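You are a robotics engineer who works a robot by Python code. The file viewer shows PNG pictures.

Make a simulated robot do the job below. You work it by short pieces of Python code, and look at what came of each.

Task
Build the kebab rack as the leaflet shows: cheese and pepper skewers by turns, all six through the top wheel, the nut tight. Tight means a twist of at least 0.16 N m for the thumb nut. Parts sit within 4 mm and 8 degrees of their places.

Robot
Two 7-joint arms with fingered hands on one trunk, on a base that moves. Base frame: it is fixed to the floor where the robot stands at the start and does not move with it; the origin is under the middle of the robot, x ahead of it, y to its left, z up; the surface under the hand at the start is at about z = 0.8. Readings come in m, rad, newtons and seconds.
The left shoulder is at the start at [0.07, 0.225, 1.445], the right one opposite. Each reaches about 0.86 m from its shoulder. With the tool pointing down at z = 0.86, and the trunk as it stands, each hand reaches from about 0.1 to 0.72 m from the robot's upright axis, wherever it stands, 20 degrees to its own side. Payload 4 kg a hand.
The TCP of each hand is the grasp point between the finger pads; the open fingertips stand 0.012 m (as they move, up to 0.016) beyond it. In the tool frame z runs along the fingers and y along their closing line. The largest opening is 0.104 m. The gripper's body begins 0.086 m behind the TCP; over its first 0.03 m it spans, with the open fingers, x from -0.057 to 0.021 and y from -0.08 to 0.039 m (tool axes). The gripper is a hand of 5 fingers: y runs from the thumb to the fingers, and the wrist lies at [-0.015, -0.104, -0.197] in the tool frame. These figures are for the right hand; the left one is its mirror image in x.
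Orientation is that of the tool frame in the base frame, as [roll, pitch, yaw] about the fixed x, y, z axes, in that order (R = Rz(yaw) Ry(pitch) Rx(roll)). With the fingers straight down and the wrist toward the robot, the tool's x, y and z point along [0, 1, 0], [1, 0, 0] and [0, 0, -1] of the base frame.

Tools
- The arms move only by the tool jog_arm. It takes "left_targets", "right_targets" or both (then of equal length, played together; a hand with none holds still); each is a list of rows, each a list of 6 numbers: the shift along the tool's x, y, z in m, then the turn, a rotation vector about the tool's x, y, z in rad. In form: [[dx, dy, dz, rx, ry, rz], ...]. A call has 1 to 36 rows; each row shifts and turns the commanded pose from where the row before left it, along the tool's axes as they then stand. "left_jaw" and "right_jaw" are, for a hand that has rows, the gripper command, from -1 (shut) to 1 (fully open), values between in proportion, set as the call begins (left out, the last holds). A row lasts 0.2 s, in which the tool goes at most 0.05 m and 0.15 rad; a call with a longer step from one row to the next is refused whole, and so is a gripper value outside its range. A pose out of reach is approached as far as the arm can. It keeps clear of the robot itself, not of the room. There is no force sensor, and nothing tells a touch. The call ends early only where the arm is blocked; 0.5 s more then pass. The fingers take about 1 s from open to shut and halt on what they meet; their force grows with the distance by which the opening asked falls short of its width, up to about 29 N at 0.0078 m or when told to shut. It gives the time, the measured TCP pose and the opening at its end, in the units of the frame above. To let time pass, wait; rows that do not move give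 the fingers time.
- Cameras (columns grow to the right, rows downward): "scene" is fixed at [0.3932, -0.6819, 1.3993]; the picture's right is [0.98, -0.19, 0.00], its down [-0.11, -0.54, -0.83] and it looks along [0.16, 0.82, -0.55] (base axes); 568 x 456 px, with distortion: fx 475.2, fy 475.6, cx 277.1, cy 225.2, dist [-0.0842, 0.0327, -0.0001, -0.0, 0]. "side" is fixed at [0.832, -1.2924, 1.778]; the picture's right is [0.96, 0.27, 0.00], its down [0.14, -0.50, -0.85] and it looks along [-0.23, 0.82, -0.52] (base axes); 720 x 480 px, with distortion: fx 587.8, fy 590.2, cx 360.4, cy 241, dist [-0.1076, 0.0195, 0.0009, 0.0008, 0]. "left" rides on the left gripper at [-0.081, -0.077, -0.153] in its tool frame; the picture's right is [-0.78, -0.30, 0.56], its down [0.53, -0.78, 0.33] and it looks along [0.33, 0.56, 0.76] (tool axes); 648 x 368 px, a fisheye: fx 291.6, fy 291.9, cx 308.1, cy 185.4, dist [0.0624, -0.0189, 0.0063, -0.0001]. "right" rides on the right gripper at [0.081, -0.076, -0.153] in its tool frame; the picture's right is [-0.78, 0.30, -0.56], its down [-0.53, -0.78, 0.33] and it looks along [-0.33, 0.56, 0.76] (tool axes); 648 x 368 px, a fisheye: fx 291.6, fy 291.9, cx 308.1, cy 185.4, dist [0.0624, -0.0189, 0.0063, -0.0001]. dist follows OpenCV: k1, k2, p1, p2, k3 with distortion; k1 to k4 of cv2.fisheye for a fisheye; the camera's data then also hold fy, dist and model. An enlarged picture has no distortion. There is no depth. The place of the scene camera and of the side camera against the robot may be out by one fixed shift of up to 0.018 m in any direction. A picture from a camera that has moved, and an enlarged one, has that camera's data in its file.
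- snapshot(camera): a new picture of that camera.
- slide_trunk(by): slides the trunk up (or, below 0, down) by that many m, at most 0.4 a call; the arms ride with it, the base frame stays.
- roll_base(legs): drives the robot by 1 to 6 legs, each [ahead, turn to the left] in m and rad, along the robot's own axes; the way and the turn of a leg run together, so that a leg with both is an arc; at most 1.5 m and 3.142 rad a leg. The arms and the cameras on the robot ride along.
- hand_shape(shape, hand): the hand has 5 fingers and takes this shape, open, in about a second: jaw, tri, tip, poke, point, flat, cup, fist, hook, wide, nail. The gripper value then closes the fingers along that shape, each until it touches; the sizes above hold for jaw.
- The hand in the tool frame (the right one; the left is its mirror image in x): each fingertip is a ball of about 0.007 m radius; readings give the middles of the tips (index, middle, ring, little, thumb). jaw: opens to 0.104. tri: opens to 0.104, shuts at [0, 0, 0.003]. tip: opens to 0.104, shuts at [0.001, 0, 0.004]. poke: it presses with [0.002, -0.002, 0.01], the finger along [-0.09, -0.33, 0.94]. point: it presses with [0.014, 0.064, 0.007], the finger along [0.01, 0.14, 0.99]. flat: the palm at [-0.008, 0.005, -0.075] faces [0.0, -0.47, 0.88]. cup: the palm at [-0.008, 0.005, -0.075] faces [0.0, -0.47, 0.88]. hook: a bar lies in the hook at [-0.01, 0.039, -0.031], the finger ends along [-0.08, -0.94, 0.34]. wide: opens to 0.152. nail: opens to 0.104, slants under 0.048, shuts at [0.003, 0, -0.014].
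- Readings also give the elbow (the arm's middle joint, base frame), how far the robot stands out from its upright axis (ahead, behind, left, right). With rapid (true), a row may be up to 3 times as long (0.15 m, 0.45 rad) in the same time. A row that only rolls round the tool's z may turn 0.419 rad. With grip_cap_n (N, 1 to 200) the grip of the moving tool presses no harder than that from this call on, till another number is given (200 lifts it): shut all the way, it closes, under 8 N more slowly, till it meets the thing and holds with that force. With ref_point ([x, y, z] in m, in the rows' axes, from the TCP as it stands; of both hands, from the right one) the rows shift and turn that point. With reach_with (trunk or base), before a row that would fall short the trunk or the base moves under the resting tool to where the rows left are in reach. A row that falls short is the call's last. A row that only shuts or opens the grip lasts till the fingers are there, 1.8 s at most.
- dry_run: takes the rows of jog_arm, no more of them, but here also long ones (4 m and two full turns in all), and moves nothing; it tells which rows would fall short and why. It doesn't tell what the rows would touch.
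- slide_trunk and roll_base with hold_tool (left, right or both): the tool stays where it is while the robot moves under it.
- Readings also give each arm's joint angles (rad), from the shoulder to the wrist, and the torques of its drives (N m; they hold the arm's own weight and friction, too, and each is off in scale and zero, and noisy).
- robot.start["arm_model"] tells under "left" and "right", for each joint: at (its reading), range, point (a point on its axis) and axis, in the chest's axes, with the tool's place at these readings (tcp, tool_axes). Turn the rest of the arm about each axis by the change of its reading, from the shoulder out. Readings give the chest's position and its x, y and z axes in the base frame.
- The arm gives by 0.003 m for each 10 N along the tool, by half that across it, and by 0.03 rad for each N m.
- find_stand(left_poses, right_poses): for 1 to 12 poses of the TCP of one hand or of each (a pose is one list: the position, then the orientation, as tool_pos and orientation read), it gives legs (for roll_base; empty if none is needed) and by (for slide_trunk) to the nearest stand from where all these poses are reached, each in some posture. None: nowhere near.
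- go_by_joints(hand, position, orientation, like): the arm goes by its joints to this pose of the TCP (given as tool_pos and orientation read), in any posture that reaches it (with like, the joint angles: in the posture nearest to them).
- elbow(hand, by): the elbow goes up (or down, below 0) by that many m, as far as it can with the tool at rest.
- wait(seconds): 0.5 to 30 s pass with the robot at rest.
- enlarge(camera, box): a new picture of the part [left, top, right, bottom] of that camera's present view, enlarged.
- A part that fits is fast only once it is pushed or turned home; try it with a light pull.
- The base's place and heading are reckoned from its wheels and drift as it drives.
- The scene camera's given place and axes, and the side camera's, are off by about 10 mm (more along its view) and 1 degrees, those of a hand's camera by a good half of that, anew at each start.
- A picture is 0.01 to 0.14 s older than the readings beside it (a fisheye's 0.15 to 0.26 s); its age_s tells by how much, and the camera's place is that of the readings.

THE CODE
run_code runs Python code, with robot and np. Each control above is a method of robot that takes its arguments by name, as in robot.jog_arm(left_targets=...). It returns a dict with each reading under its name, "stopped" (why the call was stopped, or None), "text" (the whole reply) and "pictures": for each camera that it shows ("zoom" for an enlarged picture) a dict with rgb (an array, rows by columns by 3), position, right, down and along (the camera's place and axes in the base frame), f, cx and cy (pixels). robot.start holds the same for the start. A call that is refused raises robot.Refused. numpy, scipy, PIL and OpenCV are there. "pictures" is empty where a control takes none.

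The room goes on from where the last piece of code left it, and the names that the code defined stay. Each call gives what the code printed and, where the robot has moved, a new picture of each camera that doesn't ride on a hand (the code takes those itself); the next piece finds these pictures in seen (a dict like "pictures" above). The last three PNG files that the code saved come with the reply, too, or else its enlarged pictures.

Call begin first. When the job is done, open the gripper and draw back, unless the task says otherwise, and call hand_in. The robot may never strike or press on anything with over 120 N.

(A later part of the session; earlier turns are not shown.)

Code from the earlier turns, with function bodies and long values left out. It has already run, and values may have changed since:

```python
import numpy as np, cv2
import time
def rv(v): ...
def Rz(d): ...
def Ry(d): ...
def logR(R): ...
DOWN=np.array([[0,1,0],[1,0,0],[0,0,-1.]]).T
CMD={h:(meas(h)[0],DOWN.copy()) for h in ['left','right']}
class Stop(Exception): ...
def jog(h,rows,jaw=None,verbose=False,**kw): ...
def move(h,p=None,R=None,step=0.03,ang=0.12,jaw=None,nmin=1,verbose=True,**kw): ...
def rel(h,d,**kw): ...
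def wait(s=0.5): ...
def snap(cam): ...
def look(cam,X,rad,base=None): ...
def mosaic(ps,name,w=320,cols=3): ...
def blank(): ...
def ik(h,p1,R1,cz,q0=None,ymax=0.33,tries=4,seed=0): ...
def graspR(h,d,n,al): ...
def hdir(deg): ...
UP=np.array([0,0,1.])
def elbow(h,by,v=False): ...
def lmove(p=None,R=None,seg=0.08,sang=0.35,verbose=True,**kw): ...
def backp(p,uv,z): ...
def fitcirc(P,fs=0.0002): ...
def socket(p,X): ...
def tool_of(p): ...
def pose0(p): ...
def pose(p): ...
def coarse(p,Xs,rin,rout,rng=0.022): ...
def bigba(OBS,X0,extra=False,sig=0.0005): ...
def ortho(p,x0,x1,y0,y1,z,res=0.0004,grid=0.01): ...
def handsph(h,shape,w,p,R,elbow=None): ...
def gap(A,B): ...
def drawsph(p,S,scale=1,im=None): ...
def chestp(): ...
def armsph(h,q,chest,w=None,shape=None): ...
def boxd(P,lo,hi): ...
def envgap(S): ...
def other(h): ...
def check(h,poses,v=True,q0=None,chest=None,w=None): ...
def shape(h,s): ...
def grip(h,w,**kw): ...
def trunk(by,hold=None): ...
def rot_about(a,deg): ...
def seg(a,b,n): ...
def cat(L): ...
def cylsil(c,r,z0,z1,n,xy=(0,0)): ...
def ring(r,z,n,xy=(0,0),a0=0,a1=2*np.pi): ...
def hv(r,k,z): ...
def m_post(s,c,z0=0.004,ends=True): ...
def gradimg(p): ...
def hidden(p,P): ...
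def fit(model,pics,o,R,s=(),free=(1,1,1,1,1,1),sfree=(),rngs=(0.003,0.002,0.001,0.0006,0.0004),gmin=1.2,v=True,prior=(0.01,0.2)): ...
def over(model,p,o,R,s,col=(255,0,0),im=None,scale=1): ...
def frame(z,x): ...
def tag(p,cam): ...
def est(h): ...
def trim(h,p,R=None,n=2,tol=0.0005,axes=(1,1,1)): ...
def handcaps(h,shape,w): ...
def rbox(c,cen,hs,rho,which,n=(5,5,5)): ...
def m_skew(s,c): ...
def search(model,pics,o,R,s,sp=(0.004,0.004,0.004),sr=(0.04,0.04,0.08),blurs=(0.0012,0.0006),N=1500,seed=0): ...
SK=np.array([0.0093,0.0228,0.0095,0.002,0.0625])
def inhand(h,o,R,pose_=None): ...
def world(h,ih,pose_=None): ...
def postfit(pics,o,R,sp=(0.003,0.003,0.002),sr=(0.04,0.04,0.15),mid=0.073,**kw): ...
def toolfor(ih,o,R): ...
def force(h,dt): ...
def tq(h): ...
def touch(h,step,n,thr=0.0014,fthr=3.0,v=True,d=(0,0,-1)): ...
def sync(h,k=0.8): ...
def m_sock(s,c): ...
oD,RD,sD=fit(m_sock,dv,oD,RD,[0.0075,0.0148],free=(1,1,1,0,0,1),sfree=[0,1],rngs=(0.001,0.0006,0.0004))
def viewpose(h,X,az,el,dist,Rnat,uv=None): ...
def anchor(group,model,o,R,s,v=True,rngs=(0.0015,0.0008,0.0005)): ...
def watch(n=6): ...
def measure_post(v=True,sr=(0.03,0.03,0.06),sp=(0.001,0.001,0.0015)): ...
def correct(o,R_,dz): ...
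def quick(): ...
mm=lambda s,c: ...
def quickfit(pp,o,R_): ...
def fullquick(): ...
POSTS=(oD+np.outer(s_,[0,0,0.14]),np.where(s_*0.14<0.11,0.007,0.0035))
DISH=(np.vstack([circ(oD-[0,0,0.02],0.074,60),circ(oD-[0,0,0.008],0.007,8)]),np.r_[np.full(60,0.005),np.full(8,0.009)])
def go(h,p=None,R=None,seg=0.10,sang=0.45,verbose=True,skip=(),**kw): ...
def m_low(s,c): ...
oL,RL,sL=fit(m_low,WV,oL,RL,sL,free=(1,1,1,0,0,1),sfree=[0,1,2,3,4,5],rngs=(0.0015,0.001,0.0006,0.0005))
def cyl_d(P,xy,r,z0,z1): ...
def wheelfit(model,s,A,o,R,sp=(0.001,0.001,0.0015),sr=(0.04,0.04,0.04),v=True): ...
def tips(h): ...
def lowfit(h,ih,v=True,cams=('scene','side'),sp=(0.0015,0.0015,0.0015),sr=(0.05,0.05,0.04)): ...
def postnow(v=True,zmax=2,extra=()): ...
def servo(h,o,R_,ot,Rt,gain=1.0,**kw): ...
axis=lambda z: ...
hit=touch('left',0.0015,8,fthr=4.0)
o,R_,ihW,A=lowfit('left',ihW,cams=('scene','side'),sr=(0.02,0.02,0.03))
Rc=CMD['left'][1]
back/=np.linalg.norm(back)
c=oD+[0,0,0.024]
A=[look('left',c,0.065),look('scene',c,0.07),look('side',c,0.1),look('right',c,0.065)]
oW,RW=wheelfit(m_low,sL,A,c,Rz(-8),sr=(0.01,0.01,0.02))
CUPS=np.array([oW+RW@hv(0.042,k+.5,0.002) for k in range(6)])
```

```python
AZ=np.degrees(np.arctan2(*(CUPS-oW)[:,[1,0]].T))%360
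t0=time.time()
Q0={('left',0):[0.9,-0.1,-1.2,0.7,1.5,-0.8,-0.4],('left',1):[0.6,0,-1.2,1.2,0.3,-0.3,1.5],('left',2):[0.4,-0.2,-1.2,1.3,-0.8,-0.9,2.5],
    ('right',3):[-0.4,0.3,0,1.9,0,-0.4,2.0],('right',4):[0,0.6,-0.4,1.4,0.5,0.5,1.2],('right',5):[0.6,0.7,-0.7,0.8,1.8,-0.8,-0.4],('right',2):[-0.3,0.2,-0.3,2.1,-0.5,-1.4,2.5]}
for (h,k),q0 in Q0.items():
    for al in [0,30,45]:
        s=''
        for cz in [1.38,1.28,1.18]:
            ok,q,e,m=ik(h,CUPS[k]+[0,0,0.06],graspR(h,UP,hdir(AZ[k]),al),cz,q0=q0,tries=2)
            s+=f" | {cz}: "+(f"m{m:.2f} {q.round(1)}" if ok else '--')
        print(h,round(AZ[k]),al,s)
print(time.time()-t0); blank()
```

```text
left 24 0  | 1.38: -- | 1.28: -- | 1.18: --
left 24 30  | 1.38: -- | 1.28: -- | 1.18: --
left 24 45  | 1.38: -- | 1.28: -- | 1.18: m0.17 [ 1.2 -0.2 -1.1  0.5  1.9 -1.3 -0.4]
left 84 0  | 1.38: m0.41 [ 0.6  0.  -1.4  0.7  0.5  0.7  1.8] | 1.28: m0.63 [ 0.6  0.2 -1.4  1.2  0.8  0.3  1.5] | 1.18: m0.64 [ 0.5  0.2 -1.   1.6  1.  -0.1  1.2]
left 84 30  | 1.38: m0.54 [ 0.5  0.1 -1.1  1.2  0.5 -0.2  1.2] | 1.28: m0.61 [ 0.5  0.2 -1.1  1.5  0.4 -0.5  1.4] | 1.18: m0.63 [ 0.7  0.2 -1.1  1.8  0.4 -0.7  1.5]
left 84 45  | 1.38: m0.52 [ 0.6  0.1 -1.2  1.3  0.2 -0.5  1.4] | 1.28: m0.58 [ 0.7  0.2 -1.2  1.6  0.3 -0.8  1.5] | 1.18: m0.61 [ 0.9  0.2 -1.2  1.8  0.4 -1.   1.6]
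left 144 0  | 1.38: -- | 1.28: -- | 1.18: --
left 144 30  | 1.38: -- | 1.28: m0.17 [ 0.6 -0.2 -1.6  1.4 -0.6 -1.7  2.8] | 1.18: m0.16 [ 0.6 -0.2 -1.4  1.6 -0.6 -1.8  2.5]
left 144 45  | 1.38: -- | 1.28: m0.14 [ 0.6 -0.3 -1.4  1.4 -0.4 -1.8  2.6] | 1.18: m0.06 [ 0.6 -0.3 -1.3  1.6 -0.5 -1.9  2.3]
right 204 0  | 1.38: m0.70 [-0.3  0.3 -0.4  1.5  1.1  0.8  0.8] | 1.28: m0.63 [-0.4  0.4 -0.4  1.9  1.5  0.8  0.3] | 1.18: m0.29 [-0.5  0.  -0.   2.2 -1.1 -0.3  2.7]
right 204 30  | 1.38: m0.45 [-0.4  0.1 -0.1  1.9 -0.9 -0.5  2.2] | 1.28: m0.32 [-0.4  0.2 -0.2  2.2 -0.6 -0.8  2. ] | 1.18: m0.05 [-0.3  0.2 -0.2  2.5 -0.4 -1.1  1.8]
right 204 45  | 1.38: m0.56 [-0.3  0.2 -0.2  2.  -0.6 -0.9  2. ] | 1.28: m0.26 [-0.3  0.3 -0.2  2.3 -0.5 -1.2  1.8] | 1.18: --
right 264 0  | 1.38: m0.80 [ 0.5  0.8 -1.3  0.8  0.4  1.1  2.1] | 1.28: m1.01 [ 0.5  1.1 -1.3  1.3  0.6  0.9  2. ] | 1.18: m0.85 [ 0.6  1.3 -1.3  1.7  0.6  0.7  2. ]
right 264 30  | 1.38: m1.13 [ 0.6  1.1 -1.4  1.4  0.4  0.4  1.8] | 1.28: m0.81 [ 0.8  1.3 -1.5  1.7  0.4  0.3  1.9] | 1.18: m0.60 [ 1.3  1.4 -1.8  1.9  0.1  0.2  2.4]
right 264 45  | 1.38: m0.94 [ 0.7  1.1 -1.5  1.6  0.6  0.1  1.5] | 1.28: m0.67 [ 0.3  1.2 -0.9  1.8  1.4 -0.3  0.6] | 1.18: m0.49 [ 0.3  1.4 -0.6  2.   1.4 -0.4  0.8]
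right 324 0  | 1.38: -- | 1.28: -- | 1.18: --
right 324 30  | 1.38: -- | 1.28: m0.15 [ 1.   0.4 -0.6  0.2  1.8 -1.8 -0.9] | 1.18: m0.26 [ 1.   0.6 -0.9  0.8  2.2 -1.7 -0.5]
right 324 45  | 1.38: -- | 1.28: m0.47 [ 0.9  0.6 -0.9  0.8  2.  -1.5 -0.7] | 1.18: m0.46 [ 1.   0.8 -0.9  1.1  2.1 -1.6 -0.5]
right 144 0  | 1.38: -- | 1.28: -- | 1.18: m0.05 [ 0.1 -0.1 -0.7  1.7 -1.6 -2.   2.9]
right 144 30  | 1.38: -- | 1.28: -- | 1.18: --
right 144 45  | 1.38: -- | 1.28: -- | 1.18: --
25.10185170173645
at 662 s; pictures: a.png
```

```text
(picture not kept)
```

```python
def box_d(P,c,R,hs):
    Q=np.abs((P-c)@R)-hs; return np.linalg.norm(np.maximum(Q,0),axis=1)+np.minimum(Q.max(1),0)
FILLED=[]
def rackgap(S,filled,skip=None):
    P,r=S; g={'post':np.minimum(cyl_d(P,oW,0.0069,0.83,0.9485),cyl_d(P,oW,0.003,0.83,0.978))-r,
      'cups':np.min([cyl_d(P,c,0.006,0.838,0.862) for c in CUPS],0)-r,'dish':cyl_d(P,oD,0.077,0.8,0.823)-r}
    for k in filled: g[f's{k}']=np.minimum(box_d(P,CUPS[k]*[1,1,0]+[0,0,0.9035],Rz(AZ[k]),np.array([0.0102,0.0102,0.033])),cyl_d(P,CUPS[k],0.002,0.85,0.967))-r
    return {k:round(float(v.min())*1000,1) for k,v in g.items()}
cands=[('left',5,54.5,[]),('left',2,54.5,[5]),('left',0,114.5,[5,2]),('left',1,84.5,[5,2,0]),('right',3,204.5,[5,2,0,1]),('right',4,264.5,[5,2,0,1,3]),('right',2,234.5,[0,1,5]),('right',5,234.5,[0,1]),('right',0,294.5,[])]
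for h,k,a,filled in cands:
    for al in [0,20]:
        R_=graspR(h,UP,hdir(a),al); p=CUPS[k]*[1,1,0]+[0,0,0.9035+0.004]-0.003*R_[:,2]; s=''
        for cz in [1.33,1.24]:
            ok,q,e,m=ik(h,p,R_,cz,q0=[0.6,0,-1.2,1.2,0.5,-0.3,1.2] if h=='left' else [0,0.6,-0.4,1.4,0.5,0.5,1.2],tries=2); s+=f" | {cz}: "+(f"m{m:.2f} {q.round(1)}" if ok else '--')
        print(h,k,a,al,s,rackgap(handsph(h,'tri',0.026,p,R_),filled))
blank()
```

```text
left 5 54.5 0  | 1.33: -- | 1.24: -- {'post': 2.5, 'cups': 9.0, 'dish': 31.9}
left 5 54.5 20  | 1.33: -- | 1.24: m0.26 [ 0.8 -0.1 -0.9  0.7  1.9 -0.8 -0.2] {'post': 2.1, 'cups': 25.5, 'dish': 50.6}
left 2 54.5 0  | 1.33: m0.25 [ 0.8 -0.2 -1.5  0.3 -0.1  1.1  2.4] | 1.24: m0.54 [ 1.   0.1 -1.8  1.   0.3  0.7  2.3] {'post': 0.0, 'cups': -5.5, 'dish': 27.9, 's5': 29.3}
left 2 54.5 20  | 1.33: m0.39 [ 0.6 -0.  -0.9  0.9  1.9 -0.8 -0.3] | 1.24: m0.54 [ 0.6  0.1 -1.   1.3  1.8 -0.7  0.1] {'post': -1.3, 'cups': 14.4, 'dish': 50.4, 's5': 30.1}
left 0 114.5 0  | 1.33: m0.33 [ 0.6 -0.1 -1.6  0.9  1.7  0.8  0.7] | 1.24: m0.46 [ 0.6  0.1 -1.4  1.3  2.   0.8  0.3] {'post': 2.5, 'cups': 9.0, 'dish': 32.0, 's5': 15.2, 's2': 1.1}
left 0 114.5 20  | 1.33: m0.05 [ 0.5  0.  -1.4  1.2 -0.9 -0.7  3. ] | 1.24: m0.41 [ 0.6  0.1 -1.3  1.5 -0.6 -0.8  2.6] {'post': 2.1, 'cups': 25.5, 'dish': 50.6, 's5': 15.2, 's2': 0.1}
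left 1 84.5 0  | 1.33: m0.52 [ 0.6  0.1 -1.4  0.9  0.6  0.5  1.7] | 1.24: m0.66 [ 0.6  0.3 -1.3  1.3  0.9  0.2  1.4] {'post': 31.2, 'cups': 29.0, 'dish': 34.5, 's5': 42.2, 's2': 8.4, 's0': 7.8}
left 1 84.5 20  | 1.33: m0.59 [ 0.5  0.2 -1.2  1.3  0.9 -0.   1. ] | 1.24: m0.63 [ 0.5  0.2 -1.   1.6  0.5 -0.3  1.3] {'post': 28.8, 'cups': 32.1, 'dish': 54.0, 's5': 39.6, 's2': 8.4, 's0': 5.5}
right 3 204.5 0  | 1.33: m0.86 [-0.3  0.5 -0.5  1.6  1.4  0.9  0.6] | 1.24: m0.53 [-0.4  0.5 -0.4  2.   1.7  0.8  0.2] {'post': 31.2, 'cups': 29.0, 'dish': 34.5, 's5': 42.2, 's2': 8.4, 's0': 66.0, 's1': 43.0}
right 3 204.5 20  | 1.33: m0.61 [-0.3  0.5 -0.5  1.9  2.   0.8 -0.2] | 1.24: m0.31 [-0.5  0.1 -0.1  2.2 -0.7 -0.6  2.1] {'post': 28.8, 'cups': 32.1, 'dish': 54.0, 's5': 39.6, 's2': 8.4, 's0': 63.3, 's1': 43.0}
right 4 264.5 0  | 1.33: m0.98 [ 0.5  0.9 -1.3  1.   0.5  1.   2. ] | 1.24: m1.00 [ 0.5  1.1 -1.3  1.4  0.6  0.8  2. ] {'post': 31.2, 'cups': 29.0, 'dish': 34.4, 's5': 7.8, 's2': 43.1, 's0': 42.2, 's1': 66.0, 's3': 8.4}
right 4 264.5 20  | 1.33: m1.13 [ 0.5  1.1 -1.4  1.4  0.5  0.6  1.9] | 1.24: m0.86 [ 0.7  1.3 -1.4  1.7  0.5  0.5  2. ] {'post': 28.8, 'cups': 32.1, 'dish': 53.9, 's5': 5.5, 's2': 43.1, 's0': 39.6, 's1': 63.3, 's3': 8.4}
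right 2 234.5 0  | 1.33: m0.95 [-0.1  0.7 -0.8  1.6  1.1  0.7  1.1] | 1.24: m0.60 [-0.2  0.9 -0.6  1.9  1.4  0.5  0.8] {'post': 0.0, 'cups': -5.5, 'dish': 27.9, 's0': 35.5, 's1': 14.1, 's5': 29.3}
right 2 234.5 20  | 1.33: m0.68 [-0.4  0.4 -0.2  1.8  0.6 -0.1  1.1] | 1.24: m0.38 [-0.4  0.4 -0.   2.1  0.4 -0.4  1.3] {'post': -1.3, 'cups': 14.4, 'dish': 50.4, 's0': 33.5, 's1': 11.5, 's5': 30.1}
right 5 234.5 0  | 1.33: m1.15 [ 0.1  0.8 -0.8  1.4  1.   0.6  1.3] | 1.24: m0.80 [-0.1  0.9 -0.6  1.7  1.2  0.4  1.1] {'post': 2.5, 'cups': 9.1, 'dish': 31.9, 's0': 15.2, 's1': 35.9}
right 5 234.5 20  | 1.33: m0.87 [-0.2  0.6 -0.3  1.6  0.9 -0.   1. ] | 1.24: m0.59 [-0.2  0.5 -0.   1.9  0.7 -0.4  1.2] {'post': 2.1, 'cups': 25.5, 'dish': 50.6, 's0': 15.2, 's1': 35.9}
right 0 294.5 0  | 1.33: -- | 1.24: m0.55 [ 0.9  0.7 -1.6  0.8  0.2  1.3  2.5] {'post': 2.5, 'cups': 9.1, 'dish': 31.9}
right 0 294.5 20  | 1.33: m0.69 [ 0.9  0.7 -1.5  0.7 -0.1  1.2  2.3] | 1.24: m0.60 [ 1.1  0.9 -1.7  1.1 -0.   1.   2.4] {'post': 2.1, 'cups': 25.5, 'dish': 50.6}
at 662 s; pictures: a.png
```

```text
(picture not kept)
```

```python
def setobst():
    P=[POSTS[0],DISH[0]]; r=[POSTS[1],DISH[1]]
    for k,c in enumerate(CUPS):
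        P.append(c-np.outer([0.006,0.012,0.018],UP)); r.append(np.full(3,0.006))
        if k in FILLED:
            P.append(c*[1,1,0]+np.outer(np.linspace(0.88,0.927,6),UP)); r.append(np.full(6,0.0125)); P.append(c*[1,1,0]+np.outer(np.linspace(0.94,0.965,6),UP)); r.append(np.full(6,0.003))
    return np.vstack(P),np.concatenate(r)
OBST=setobst()
go('left',[0.60,0.05,0.93],Rz(0)@DOWN); grip('right',0.012)
trunk(-0.10,'both'); wait(); sync('left'); sync('right')
pv,Rv=viewpose('right',oW+[0,0,0.03],228,28,0.32,graspR('right',UP,hdir(245),25)); VPR=(pv,Rv); print(pv); _=check('right',[(pv,Rv)])
go('right',pv,Rv)
go('left',[0.66,0.17,0.89],Rz(5)@DOWN); wait()
c=np.array([0.68,0.125,0.815]); SV=[look('left',c,0.1),look('scene',c,0.11),look('side',c,0.12)]
mosaic([ortho(SV[0],0.58,0.77,0.04,0.27,0.815,0.0004,0.02),SV[1],look('right',oW+[0,0,0.04],0.1)],'a.png',560,3)
```

```text
left t=665.4 p=[0.5997 0.0499 0.9285] err_mm=[-0.3 -0.1 -1.5] rot_deg=[-0.17  0.15  0.07] w=0.0362 q=[ 0.96  0.36 -1.43  1.41  0.41 -1.13  1.25] elbow [0.3308, 0.3215, 1.1871] out [0.661, 0.27, 0.393, 0.522]
chest [0.0005, -0.001, 1.2676] None
left t=669.2 p=[0.5998 0.05   0.9289] err_mm=[-0.2 -0.  -1.1] rot_deg=[-0.17  0.15  0.07] w=0.0362 q=[ 1.11  0.41 -1.38  1.59  0.56 -1.32  1.22] elbow [0.3508, 0.3422, 1.132] out [0.661, 0.27, 0.409, 0.541]
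right t=669.2 p=[ 0.46   -0.3826  0.9695] err_mm=[ 0.8 -0.8  0.4] rot_deg=[-0.18 -0.01  0.04] w=0.0116 q=[-0.62  0.83  0.17  1.84  0.43  0.26  1.92] elbow [-0.0425, -0.4727, 1.0782] out [0.661, 0.27, 0.409, 0.541]
[ 0.3973 -0.3672  0.884 ]
sim right: short 0.1 margin [0.33 1.27 2.4  0.67 2.44 1.7  1.05] q [-0.82  1.3   0.03  1.8   0.31  0.28  1.95] elbow [ 0.019 -0.543  1.193] {'wall': 569, 'sill': 570, 'table': 58, 'leaf': 1000, 'obst': 107, 'arm': 313}
right t=671.9 p=[ 0.3965 -0.3671  0.8851] err_mm=[-0.8  0.1  1.1] rot_deg=[ 0.17 -0.04 -0.13] w=0.0116 q=[-0.84  1.3   0.05  1.81  0.32  0.28  1.94] elbow [0.0182, -0.5425, 1.1933] out [0.661, 0.27, 0.409, 0.611]
left t=679.9 p=[0.6592 0.1705 0.8888] err_mm=[-0.8  0.5 -1.2] rot_deg=[-0.19  0.19 -0.18] w=0.0358 q=[ 0.63  0.23 -0.47  1.39  0.16 -1.3   0.5 ] elbow [0.2774, 0.294, 1.0117] out [0.72, 0.27, 0.364, 0.611]
at 680 s; pictures: scene, side, a.png
```

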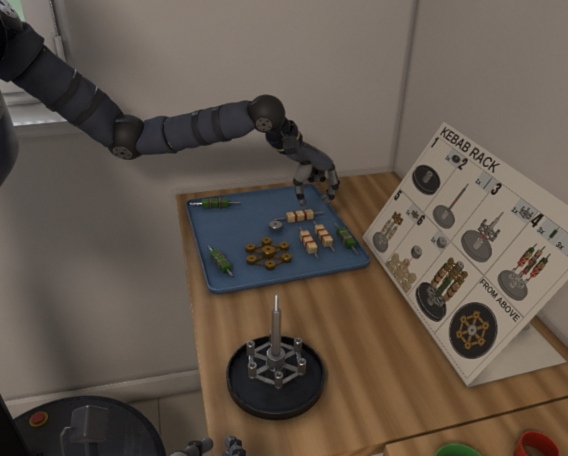

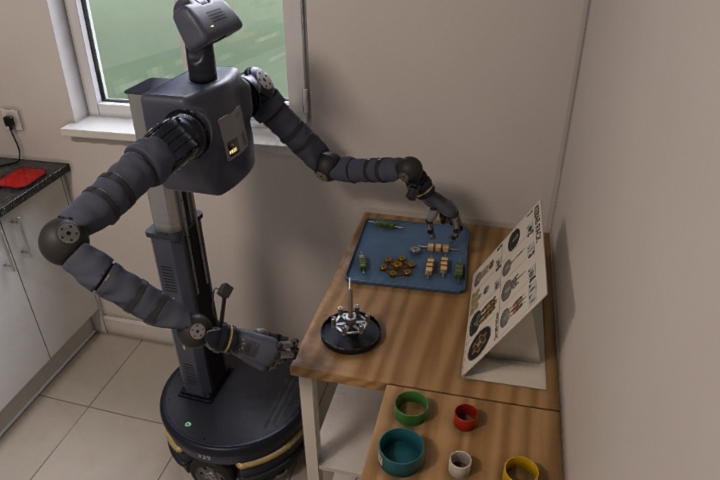

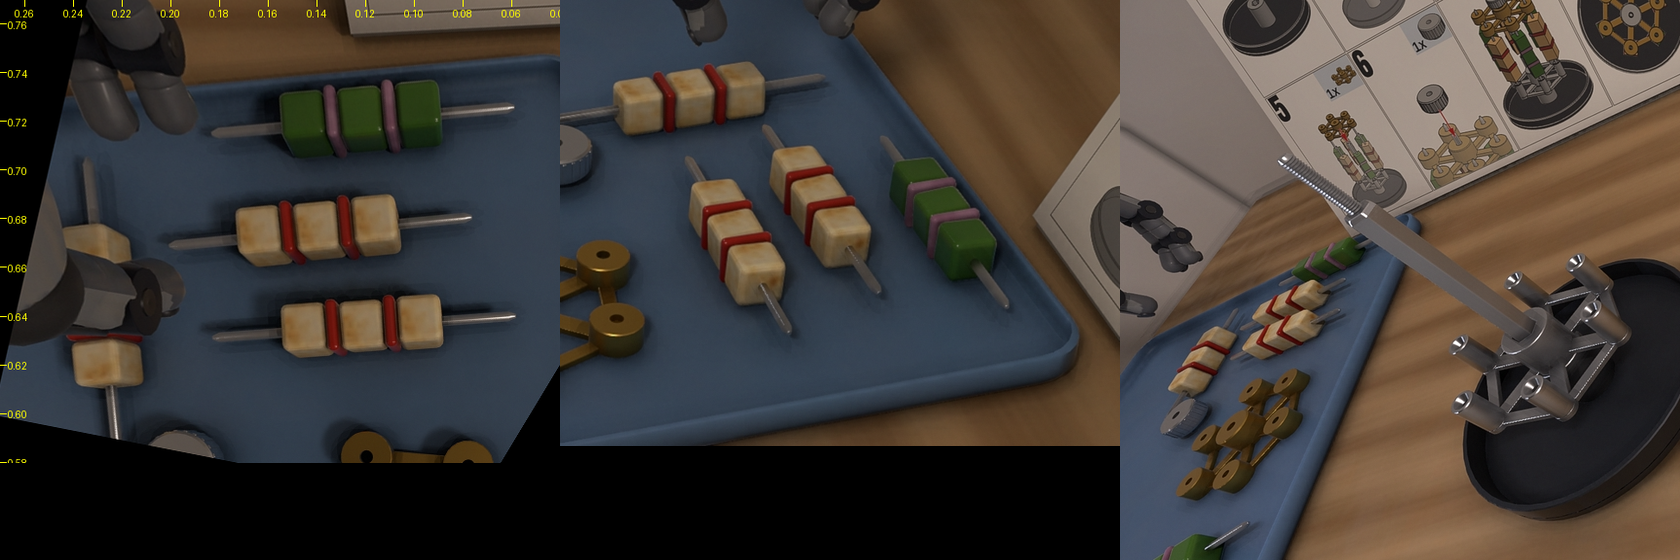

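```python
def skewpics(c,cams,rad=0.075):
    A=[look(k,c,{'side':0.11,'scene':0.09}.get(k,rad)) for k in cams]; return [a for a in A if a is not None]
def lying(A,c,az,sp=0.003,v=True):
    o,R_=search(m_skew,A,[c[0],c[1],0.8147],frame(hdir(az),UP),SK,sp=(0.0004,sp,sp),sr=(0.04,0,0))
    o,R_,_=fit(m_skew,A,o,R_,SK,free=(1,1,1,1,0,0),rngs=(0.001,0.0006),v=v); return o,R_
def held(h,ih,cams,v=True,sp=(0.001,0.001,0.001),sr=(0.03,0.03,0.05),A=None):
    o,R_=world(h,ih); A=A or skewpics(o,cams)
    o,R_=search(m_skew,A,o,R_,SK,sp=sp,sr=sr); o,R_,_=fit(m_skew,A,o,R_,SK,rngs=(0.001,0.0006,0.0005),v=v)
    return o,R_,inhand(h,o,R_),A
IH={}
def pick(h,c,az,al=10,w=0.027,up=0.001,dy=0.0,cams=('scene','side'),cap=8):
    Rg=graspR(h,hdir(az),UP,al); grip(h,w,grip_cap_n=7)
    go(h,np.array([c[0],c[1],0.8147+0.045]),Rg); wait(); sync(h)
    A=skewpics([c[0],c[1],0.815],(h,)+tuple(cams)); o,R_=lying(A,c,az); az=np.degrees(np.arctan2(R_[1,2],R_[0,2])); print('skewer',o,round(az,1))
    assert abs(o[2]-0.8147)<0.0025 and np.linalg.norm(o[:2]-np.array(c[:2]))<0.008
    Rg=graspR(h,hdir(az),UP,al); pg=np.array([o[0],o[1],0.8147+up])-0.0035*Rg[:,2]+dy*Rg[:,1]
    go(h,pg+[0,0,0.019],Rg,step=0.01,verbose=False); trim(h,pg+[0,0,0.019],Rg)
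    A=skewpics(o,(h,)+tuple(cams)); o2,R2=lying(A,o,az,sp=0.001,v=False)
    if np.linalg.norm(o2-o)>0.0025: mosaic([over(m_skew,p,o2,R2,SK) for p in A],'a.png',400,3); raise Stop(f'skewer moved {o2-o}')
    t0=tq(h); rel(h,[0,0,-0.019],step=0.004,verbose=False); wait(); print('down',((est(h)[0]-pg)*1000).round(1),'F',force(h,tq(h)-t0)[:3].round(1))
    ih=inhand(h,o,R_); ih=(ih[0]*[1,0,1],ih[1])
    grip(h,0,grip_cap_n=7); jog(h,[[0]*6]*2,jaw=-1,grip_cap_n=cap); wait(); print(tips(h))
    rel(h,[0,0,0.02],step=0.005,verbose=False); wait(); print(tips(h))
    o,R_,ih,A=held(h,ih,(h,)+tuple(cams)); IH[h]=ih; print('held at',o,'in hand',(ih[0]*1000).round(1),'axis',ih[1][:,2].round(3),'face',ih[1][:,0].round(3))
    mosaic([over(m_skew,p,o,R_,SK) for p in A],'a.png',400,3)
pick('left',[0.636,0.1205],273.7,w=0.025,up=0.002,dy=-0.001)
```

```text
left t=683.1 p=[0.6356 0.1199 0.8587] err_mm=[-0.4 -0.6 -1. ] rot_deg=[-0.09  0.03  0.04] w=0.0241 q=[ 0.64  0.16 -0.68  1.35 -0.02 -1.36  0.63] elbow [0.2796, 0.2643, 1.0065] out [0.693, 0.27, 0.34, 0.611]
fit ['22/98:0.46', '60/98:0.10', '66/98:0.15']
skewer [0.6363 0.1213 0.8135] -85.7
trim left left over mm [-0.6 -0.8 -0.1]
down [1.3 0.7 4.1] F [-3.2  1.1  6.1]
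[ -8.1  14.8   4.3   8.7  15.5   3.8  -0.3 -15.7   2.5]
[ -9.4  15.6   3.7   9.2  15.3   4.3   1.1 -14.8   3. ]
fit ['50/98:0.08', '58/98:0.11', '59/98:0.08']
held at [0.637  0.1213 0.8304] in hand [-1.8  0.3  9.6] axis [-0.979 -0.024 -0.205] face [ 0.203  0.071 -0.977]
at 693 s; pictures: scene, side, a.png
```

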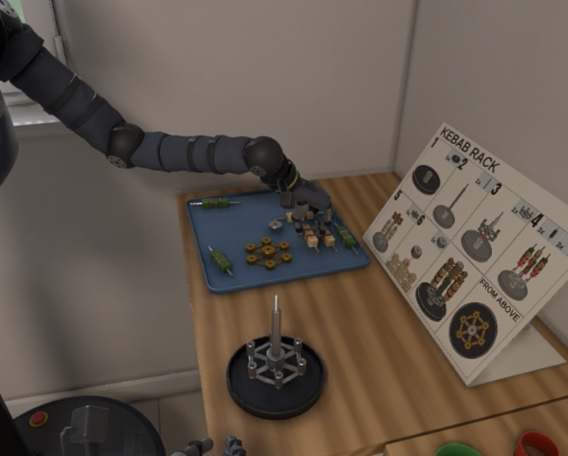

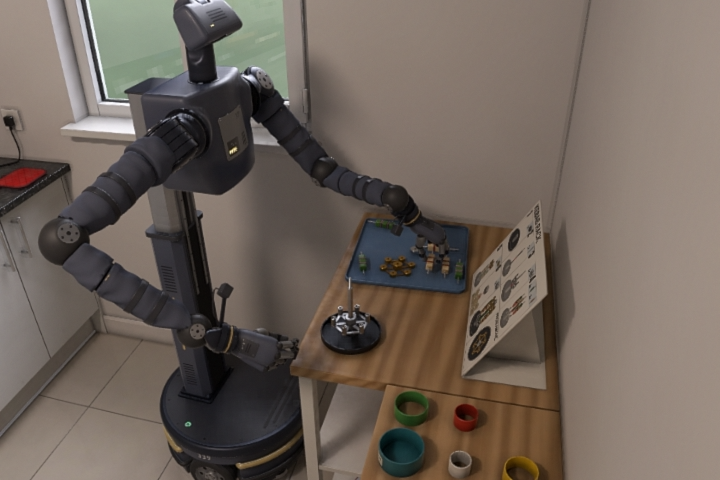

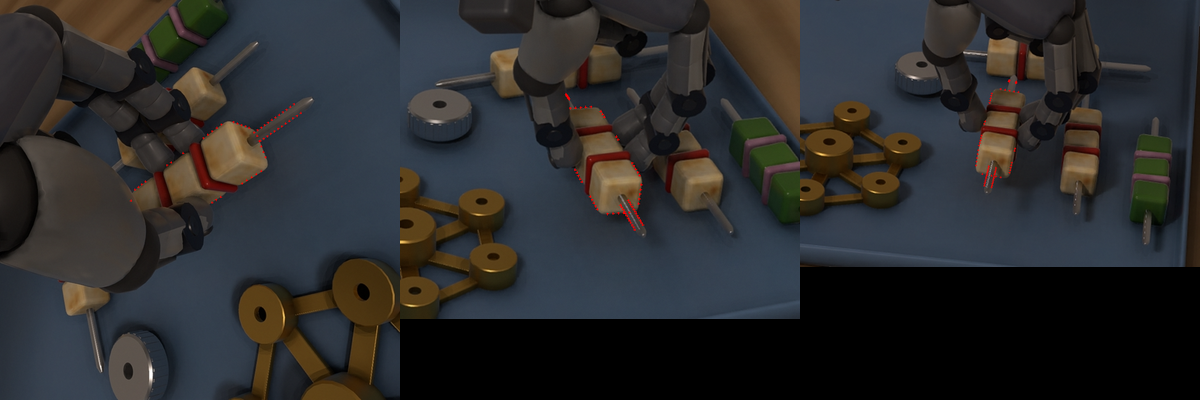

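```python
def laydown(h,c,az,w=0.028):
    Rt=frame(hdir(az),UP); p,R_=toolfor(IH[h],np.array([c[0],c[1],0.8142]),Rt)
    go(h,[p[0],p[1],max(CMD[h][0][2],p[2]+0.008)],R_,step=0.02,ang=0.1,verbose=False); go(h,p+[0,0,0.005],R_,step=0.008,verbose=False)
    print('touch',touch(h,0.0015,5,fthr=1.5,v=False),((est(h)[0]-p)*1000).round(1)); grip(h,w); wait(); rel(h,[0,0,0.04],step=0.01,verbose=False)
laydown('left',[0.626,0.099],274)
pick('left',[0.626,0.099],274,w=0.027,up=0.001)
```

```text
touch True [-0.6  1.1 -1. ]
left t=704.1 p=[0.6263 0.1002 0.8608] err_mm=[0.3 1.2 1.1] rot_deg=[-0.37 -0.06  0.19] w=0.0265 q=[ 0.62  0.12 -0.69  1.37 -0.06 -1.4   0.66] elbow [0.2748, 0.2504, 1.0083] out [0.684, 0.27, 0.328, 0.611]
fit ['53/98:0.13', '70/98:0.13', '67/98:0.10']
skewer [0.6256 0.1002 0.8139] -84.0
trim left left over mm [ 1.4 -0.1  0.1]
down [-1.  -0.9 -0.1] F [ 0.7 -0.  -0.4]
[ -8.2  15.2   3.8   9.3  14.2   4.1   0.1 -16.    3.2]
[ -8.2  15.2   3.8   9.3  14.2   4.1   0.1 -16.    3.2]
fit ['48/98:0.10', '40/98:0.26', '78/98:0.07']
held at [0.6238 0.1003 0.834 ] in hand [ 0.1 -1.   4.7] axis [-0.985  0.035 -0.169] face [ 0.171  0.063 -0.983]
at 715 s; pictures: scene, side, a.png
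```

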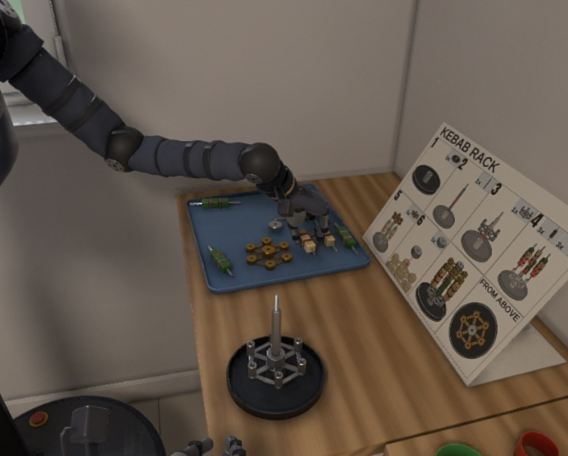

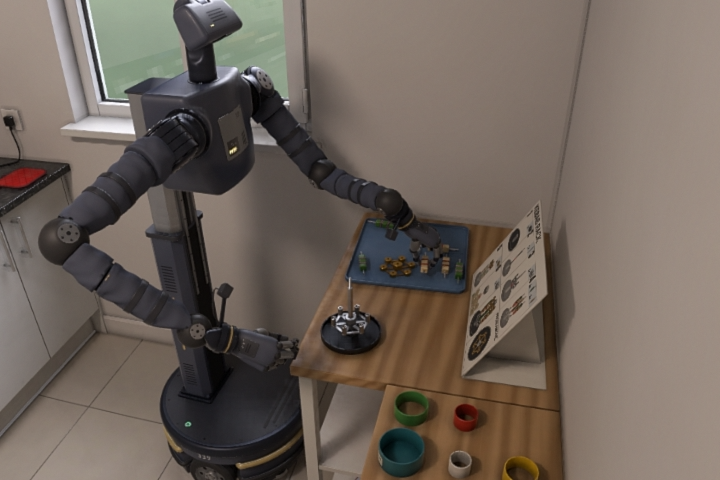

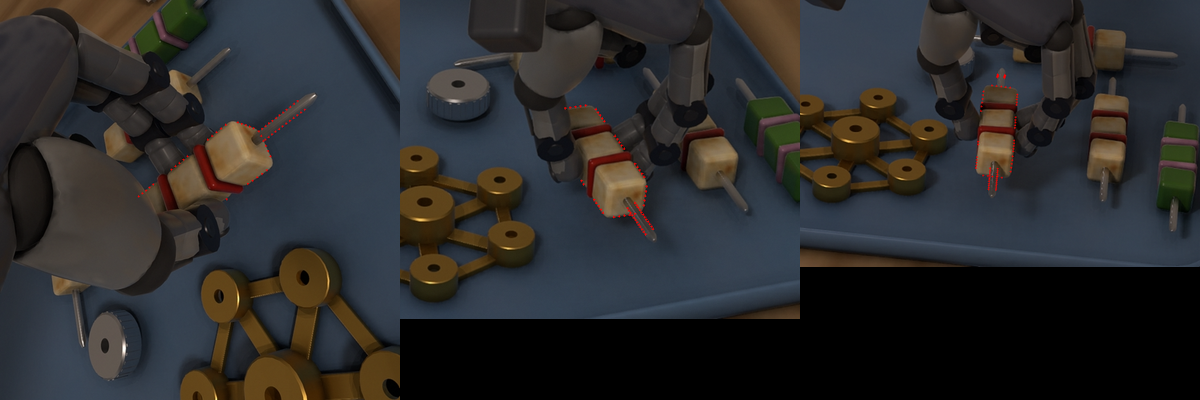

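```python
def square(ih):
    z=ih[1][:,2]; x=np.cross([0,1,0],z); x*=np.sign(x@ih[1][:,0]); return ih[0],frame(z,x)
def skewtarget(k,a,dz): return CUPS[k]+[0,0,0.0625+dz],frame(UP,hdir(a))
def approach(h,k,a,via,run=True):
    IH[h]=square(IH[h]); p,R_=toolfor(IH[h],*skewtarget(k,a,0.008))
    pS=p+0.045*hdir(AZ[k])+0.045*hdir(a)+[0,0,0.012]; p1=p+0.012*hdir(AZ[k])+0.004*hdir(a)+[0,0,0.003]
    R0=CMD[h][1]; path=[(CMD[h][0]*[1,1,0]+[0,0,max(0.89,CMD[h][0][2])],R0)]+[(np.array(v),R0@rv(s*logR(R0.T@R_))) for v,s in via]+[(pS,R_),(p1,R_),(p,R_)]
    sh,G,q,tr=check(h,path+[(p-[0,0,0.028],R_)])
    if not run: return
    for i,(pp,RR) in enumerate(path):
        if i==len(path)-2: wait(); sync(h)
        go(h,pp,RR,step=0.02 if i<len(path)-2 else 0.008,ang=0.1,verbose=(i==len(path)-1),skip=('obst',) if i==len(path)-1 else ())
    wait(0.5)
def cupview(h,k,v=True,sr=(0.02,0.02,0.03)):
    vw=other(h); o,R_=world(h,IH[h]); b=snap(vw)
    A=[look(vw,(o+CUPS[k])/2+[0,0,0.02],0.085,b),look(vw,oW,0.062,b),look('scene',o-[0,0,0.02],0.09),look('side',o-[0,0,0.01],0.11),look(h,o+[0,0,0.03],0.045)]
    dl=anchor([A[1]],m_low,oW,RW,sL,v=False); A[0]['pose']=A[1]['pose']; A=[a for a in A if a is not None]
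    for p in A: p['mask']=lambda P:P[:,2]>0.863
    o,R_,ih,A=held(h,IH[h],None,v=v,A=A,sr=sr); IH[h]=square(ih); R_=world(h,IH[h])[1]
    tip=o-R_[:,2]*0.0625; print('tip-cup mm',((tip-CUPS[k])*1000).round(1),'lean deg',np.degrees(R_[:2,2]).round(1),'anchor',(dl*1000).round(1)); return o,R_,tip,A
def show(A,o,R_,idx=(0,2),w=450): mosaic([over(m_low,A[i],oW,RW,sL,col=(0,255,0),im=over(m_skew,A[i],o,R_,SK)) for i in idx],'a.png',w,len(idx))
approach('left',2,59.5,[([0.58,0.0,0.92],0.5)])
o,R_,tip,A=cupview('left',2); show(A,o,R_,(0,2,3),480)
```

```text
sim left: short 0.0 margin [1.38 0.17 1.85 0.98 1.5  0.52 2.3 ] q [ 0.32 -0.23 -0.28  1.11  1.36 -1.09 -0.17] elbow [0.187 0.143 0.967] {'wall': 92, 'sill': 52, 'table': 35, 'leaf': 110, 'obst': 7, 'arm': 164}
left t=726.1 p=[ 0.4659 -0.1861  0.932 ] err_mm=[ 0.3  1.2 -1.3] rot_deg=[-0.25  0.14  0.12] w=0.0153 q=[ 0.4  -0.03 -0.62  1.21  1.65 -0.86 -0.05] elbow [0.2132, 0.2045, 0.968] out [0.547, 0.27, 0.308, 0.611]
fit ['80/98:0.12', '38/98:0.06', '77/98:0.12', '81/98:0.12', '14/98:0.42']
tip-cup mm [ 0.8 -1.1  6.5] lean deg [-0.4  1. ] anchor [-0.4  0.8  0.6]
at 727 s; pictures: scene, side, a.png
```

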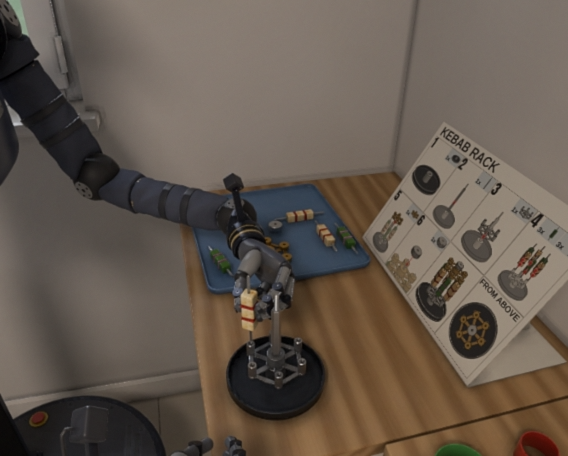

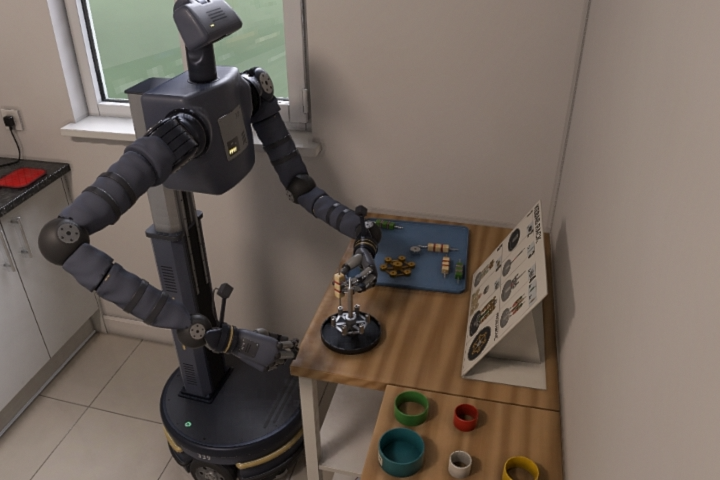

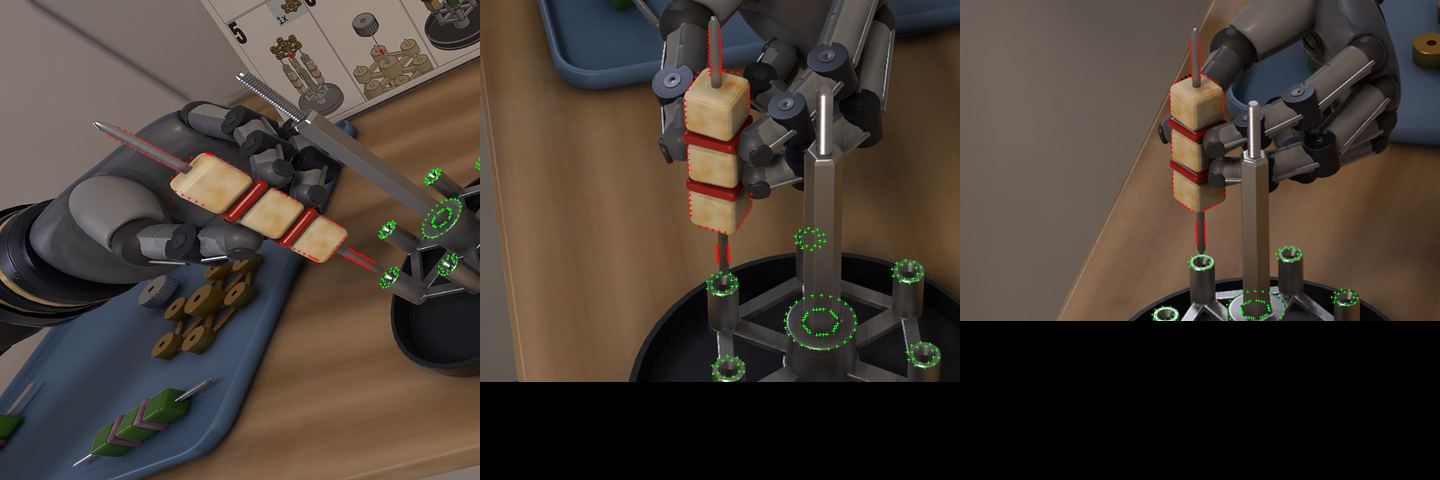

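```python
def insert(h,k,o,R_,tip):
    for it in range(5):
        e=tip-CUPS[k]; lean=np.degrees(np.hypot(*R_[:2,2]))
        if np.hypot(*e[:2])<0.0011 and lean<1.5 and e[2]<0.006: break
        servo(h,tip,R_,CUPS[k]+[0,0,0.003],frame(UP,R_[:,0]),gain=0.9); wait(0.5); o,R_,tip,A=cupview(h,k,v=False)
    else: raise Stop('not centred')
    t0=tq(h); rel(h,[-e[0],-e[1],-e[2]-0.007],step=0.003,verbose=False); wait(0.5); print('F',force(h,tq(h)-t0)[:3].round(1))
    o,R_,tip,A=cupview(h,k,v=False)
    if tip[2]-CUPS[k][2]>-0.004 or np.hypot(*(tip-CUPS[k])[:2])>0.0022: show(A,o,R_); raise Stop('not in the cup')
    e=o-CUPS[k]; rel(h,[-0.7*e[0],-0.7*e[1],-0.004],step=0.003,verbose=False)
    print(touch(h,0.002,8,fthr=2.0))
    o,R_,tip,A=cupview(h,k); show(A,o,R_); return o,R_,tip,A
o,R_,tip,A=insert('left',2,o,R_,tip)
```

```text
tip-cup mm [-0.9  1.4  2.6] lean deg [0.2 0. ] anchor [-0.3  0.6  0.4]
tip-cup mm [-0.1 -1.3  3.8] lean deg [0.3 0.1] anchor [-0.3  0.8  0.6]
tip-cup mm [0.1 0.9 3.1] lean deg [-0.2  0.2] anchor [-0.3  0.8  0.6]
F [-0.  -0.1 -0.4]
tip-cup mm [ 0.5  0.4 -7.4] lean deg [-0.8 -0.7] anchor [-0.3  0.8  0.7]
p [ 0.4656 -0.1882  0.9132] lag 1.0 F [-0.2  0.4  0.7] M [ 0.13 -0.02  0.04]
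p [ 0.4658 -0.1875  0.9104] lag 0.1 F [-0.7 -0.4  1.2] M [ 0.38 -0.02  0.26]
p [ 0.466  -0.1892  0.9088] lag 0.5 F [ 0.5 -0.9 -0.3] M [-0.03 -0.03  0.02]
p [ 0.4643 -0.1888  0.906 ] lag -0.2 F [-0.5 -0.2 -0.2] M [ 0.04 -0.05  0.23]
p [ 0.4648 -0.1892  0.9031] lag -1.2 F [ 0.1 -1.3 -0.1] M [-0.02 -0.04  0.04]
p [ 0.4652 -0.1893  0.9031] lag 0.9 F [ 0.  -0.6  2.4] M [ 0.02 -0.01  0.  ]
True
fit ['50/98:0.14', '20/98:0.07', '35/98:0.24', '48/98:0.05', '13/98:0.38']
tip-cup mm [ -1.3   0.6 -21.9] lean deg [ 0.3 -0.9] anchor [-0.3  0.3  0.2]
at 739 s; pictures: scene, side, a.png
```

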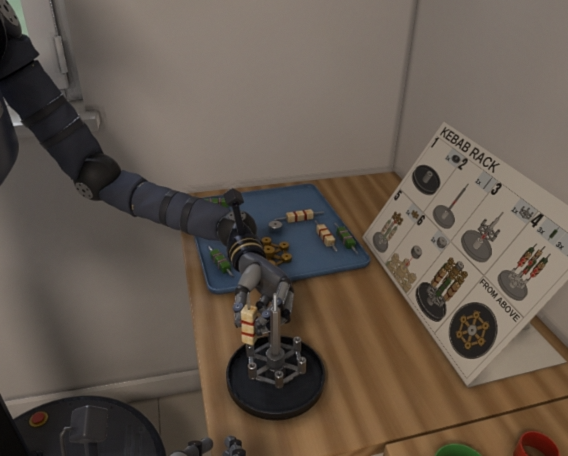

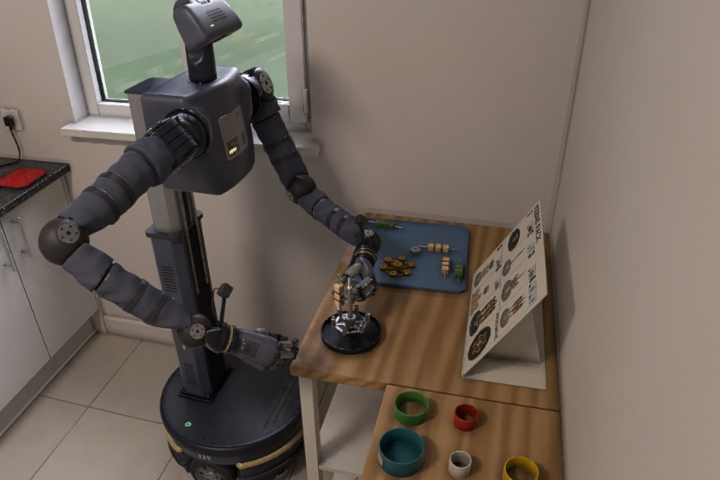

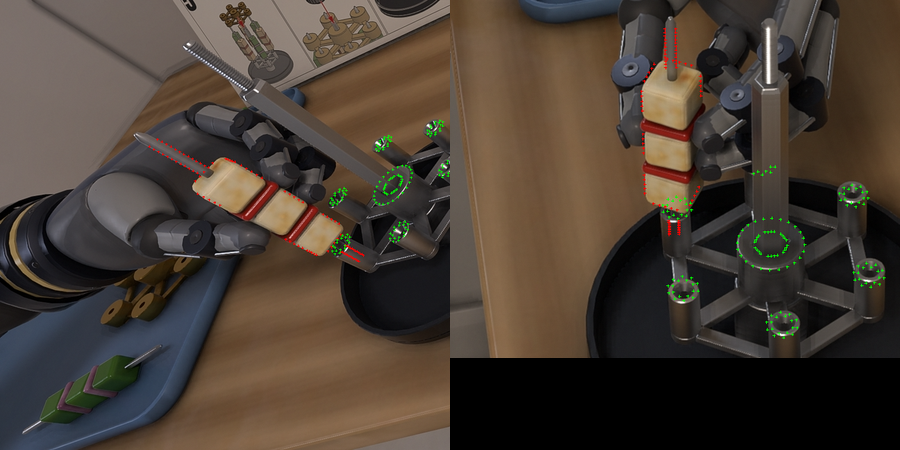

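```python
STAND={}
def standing(k,cams=('right','left','scene','side'),v=True,spin=None):
    c=CUPS[k]+[0,0,0.0405]; A=[]
    for cam in cams:
        b=snap(cam); p=look(cam,c,{'side':0.11,'scene':0.09}.get(cam,0.075),b)
        if p is None: continue
        p['mask']=lambda P:P[:,2]>0.864; A.append(p)
    mm=lambda s,c_:(lambda P,T:(P+[0,0,0.0625],T))(*m_skew(s,c_-np.array([0,0,0.0625])))
    R0=STAND[k][1] if k in STAND else frame(UP,hdir(AZ[k]))
    o,R_=search(mm,A,CUPS[k]-[0,0,0.022],R0,SK,sp=(0.0003,0.0003,0.001),sr=(0.025,0.025,0.1)); o,R_,_=fit(mm,A,o,R_,SK,rngs=(0.001,0.0006),v=v)
    top=o+R_[:,2]*0.125; STAND[k]=(o+R_[:,2]*0.0625,R_); sp=(np.degrees(np.arctan2(R_[1,0],R_[0,0]))-AZ[k]+45)%90-45
    print(f'skewer {k}: foot',((o-CUPS[k])*1000).round(1),'top',((top-CUPS[k])*1000).round(1),'spin',round(sp,1)); return A
def release(h,k,a):
    rel(h,[0,0,0.001],verbose=False); grip(h,0.025); wait()
    rel(h,0.02*hdir(a)+[0,0,0.001],step=0.005,verbose=False); rel(h,0.035*hdir(a)+0.004*hdir(AZ[k])+[0,0,0.006],step=0.01,verbose=False)
    FILLED.append(k); global OBST; OBST=setobst()
    go(h,CMD[h][0]+0.03*hdir(a)+0.02*hdir(AZ[k])+[0,0,0.02],verbose=False); wait()
    A=standing(k); mosaic([over(m_skew,p,*STAND[k],SK) for p in A[:3]],'a.png',400,3)
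release('left',2,59.5)
```

```text
fit ['23/98:0.52', '16/98:0.40', '53/98:0.09', '61/98:0.08']
skewer 2: foot [ -0.7  -0.6 -20.9] top [  3.1   1.1 104. ] spin -0.9
at 745 s; pictures: scene, side, a.png
```

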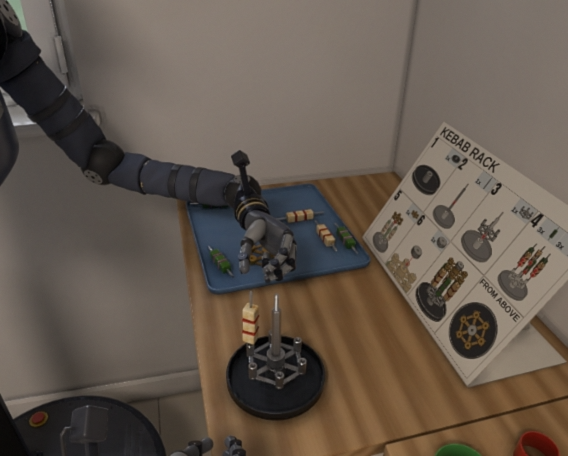

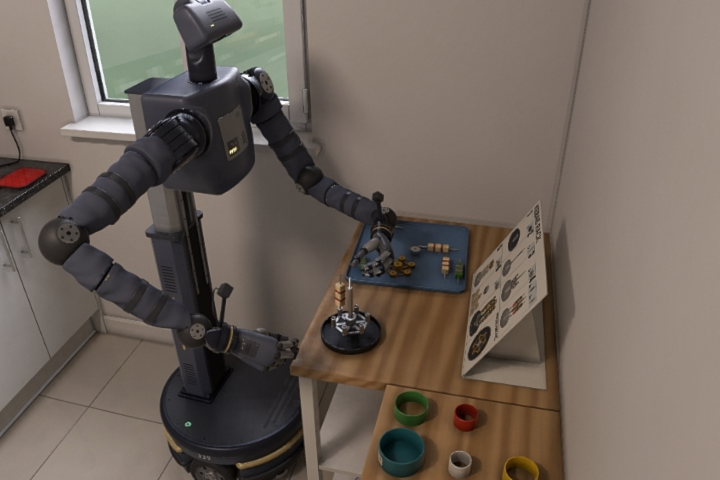

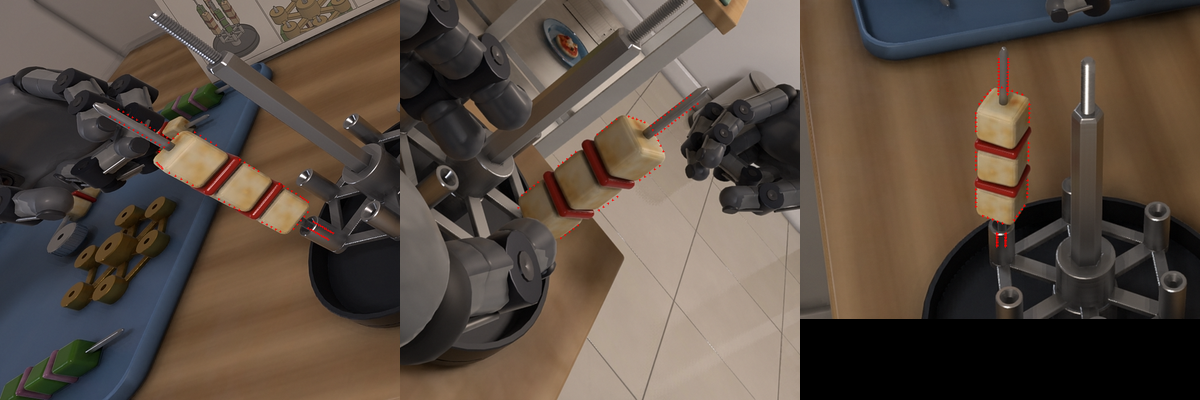

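```python
def toward(h,p,Rend,s):
    R0=CMD[h][1]; go(h,p,R0@rv(s*logR(R0.T@Rend)),verbose=False)
toward('left',[0.58,0.0,0.94],DOWN,0.6); go('left',[0.66,0.13,0.89],graspR('left',hdir(275),UP,10))
pick('left',[0.676,0.139],275.3,w=0.026,up=0.001,dy=-0.0005)
approach('left',0,109.5,[([0.60,0.0,0.93],0.5)],run=False)
```

```text
left t=755.4 p=[0.6581 0.1296 0.8892] err_mm=[-1.9 -0.4 -0.8] rot_deg=[-0.15  0.08  0.13] w=0.0239 q=[ 0.77  0.22 -0.77  1.31  0.11 -1.39  0.69] elbow [0.307, 0.2839, 1.043] out [0.715, 0.27, 0.36, 0.611]
left t=756.6 p=[0.6751 0.1404 0.861 ] err_mm=[-0.9  1.4  1.3] rot_deg=[-0.15  0.08 -0.17] w=0.0254 q=[ 0.78  0.19 -0.77  1.17  0.1  -1.26  0.68] elbow [0.3099, 0.2728, 1.0434] out [0.733, 0.27, 0.354, 0.611]
fit ['38/98:0.27', '69/98:0.10', '74/98:0.10']
skewer [0.6801 0.1395 0.8142] -83.7
trim left left over mm [-0.  -0.2  0.5]
down [ 0.5 -1.   3.3] F [-0.3  0.5  5.7]
[ -9.   14.    4.5   9.3  14.    2.1  -0.4 -16.9   3.3]
[ -9.2  14.6   4.6   9.   15.    3.7   0.8 -17.6   3.7]
fit ['43/98:0.13', '58/98:0.09', '62/98:0.13']
held at [0.6793 0.142  0.8288] in hand [ 1.4 -1.2  9.7] axis [-0.982 -0.045 -0.184] face [ 0.178  0.125 -0.976]
sim left: short 0.0 margin [1.2  0.11 1.78 0.81 2.67 0.68 1.71] q [ 0.06 -0.28 -0.51  1.38  0.03 -0.18  1.25] elbow [0.106 0.125 0.954] {'wall': 71, 'sill': 37, 'table': 37, 'leaf': 62, 'obst': 12, 'arm': 186}
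at 767 s; pictures: scene, side, a.png
```

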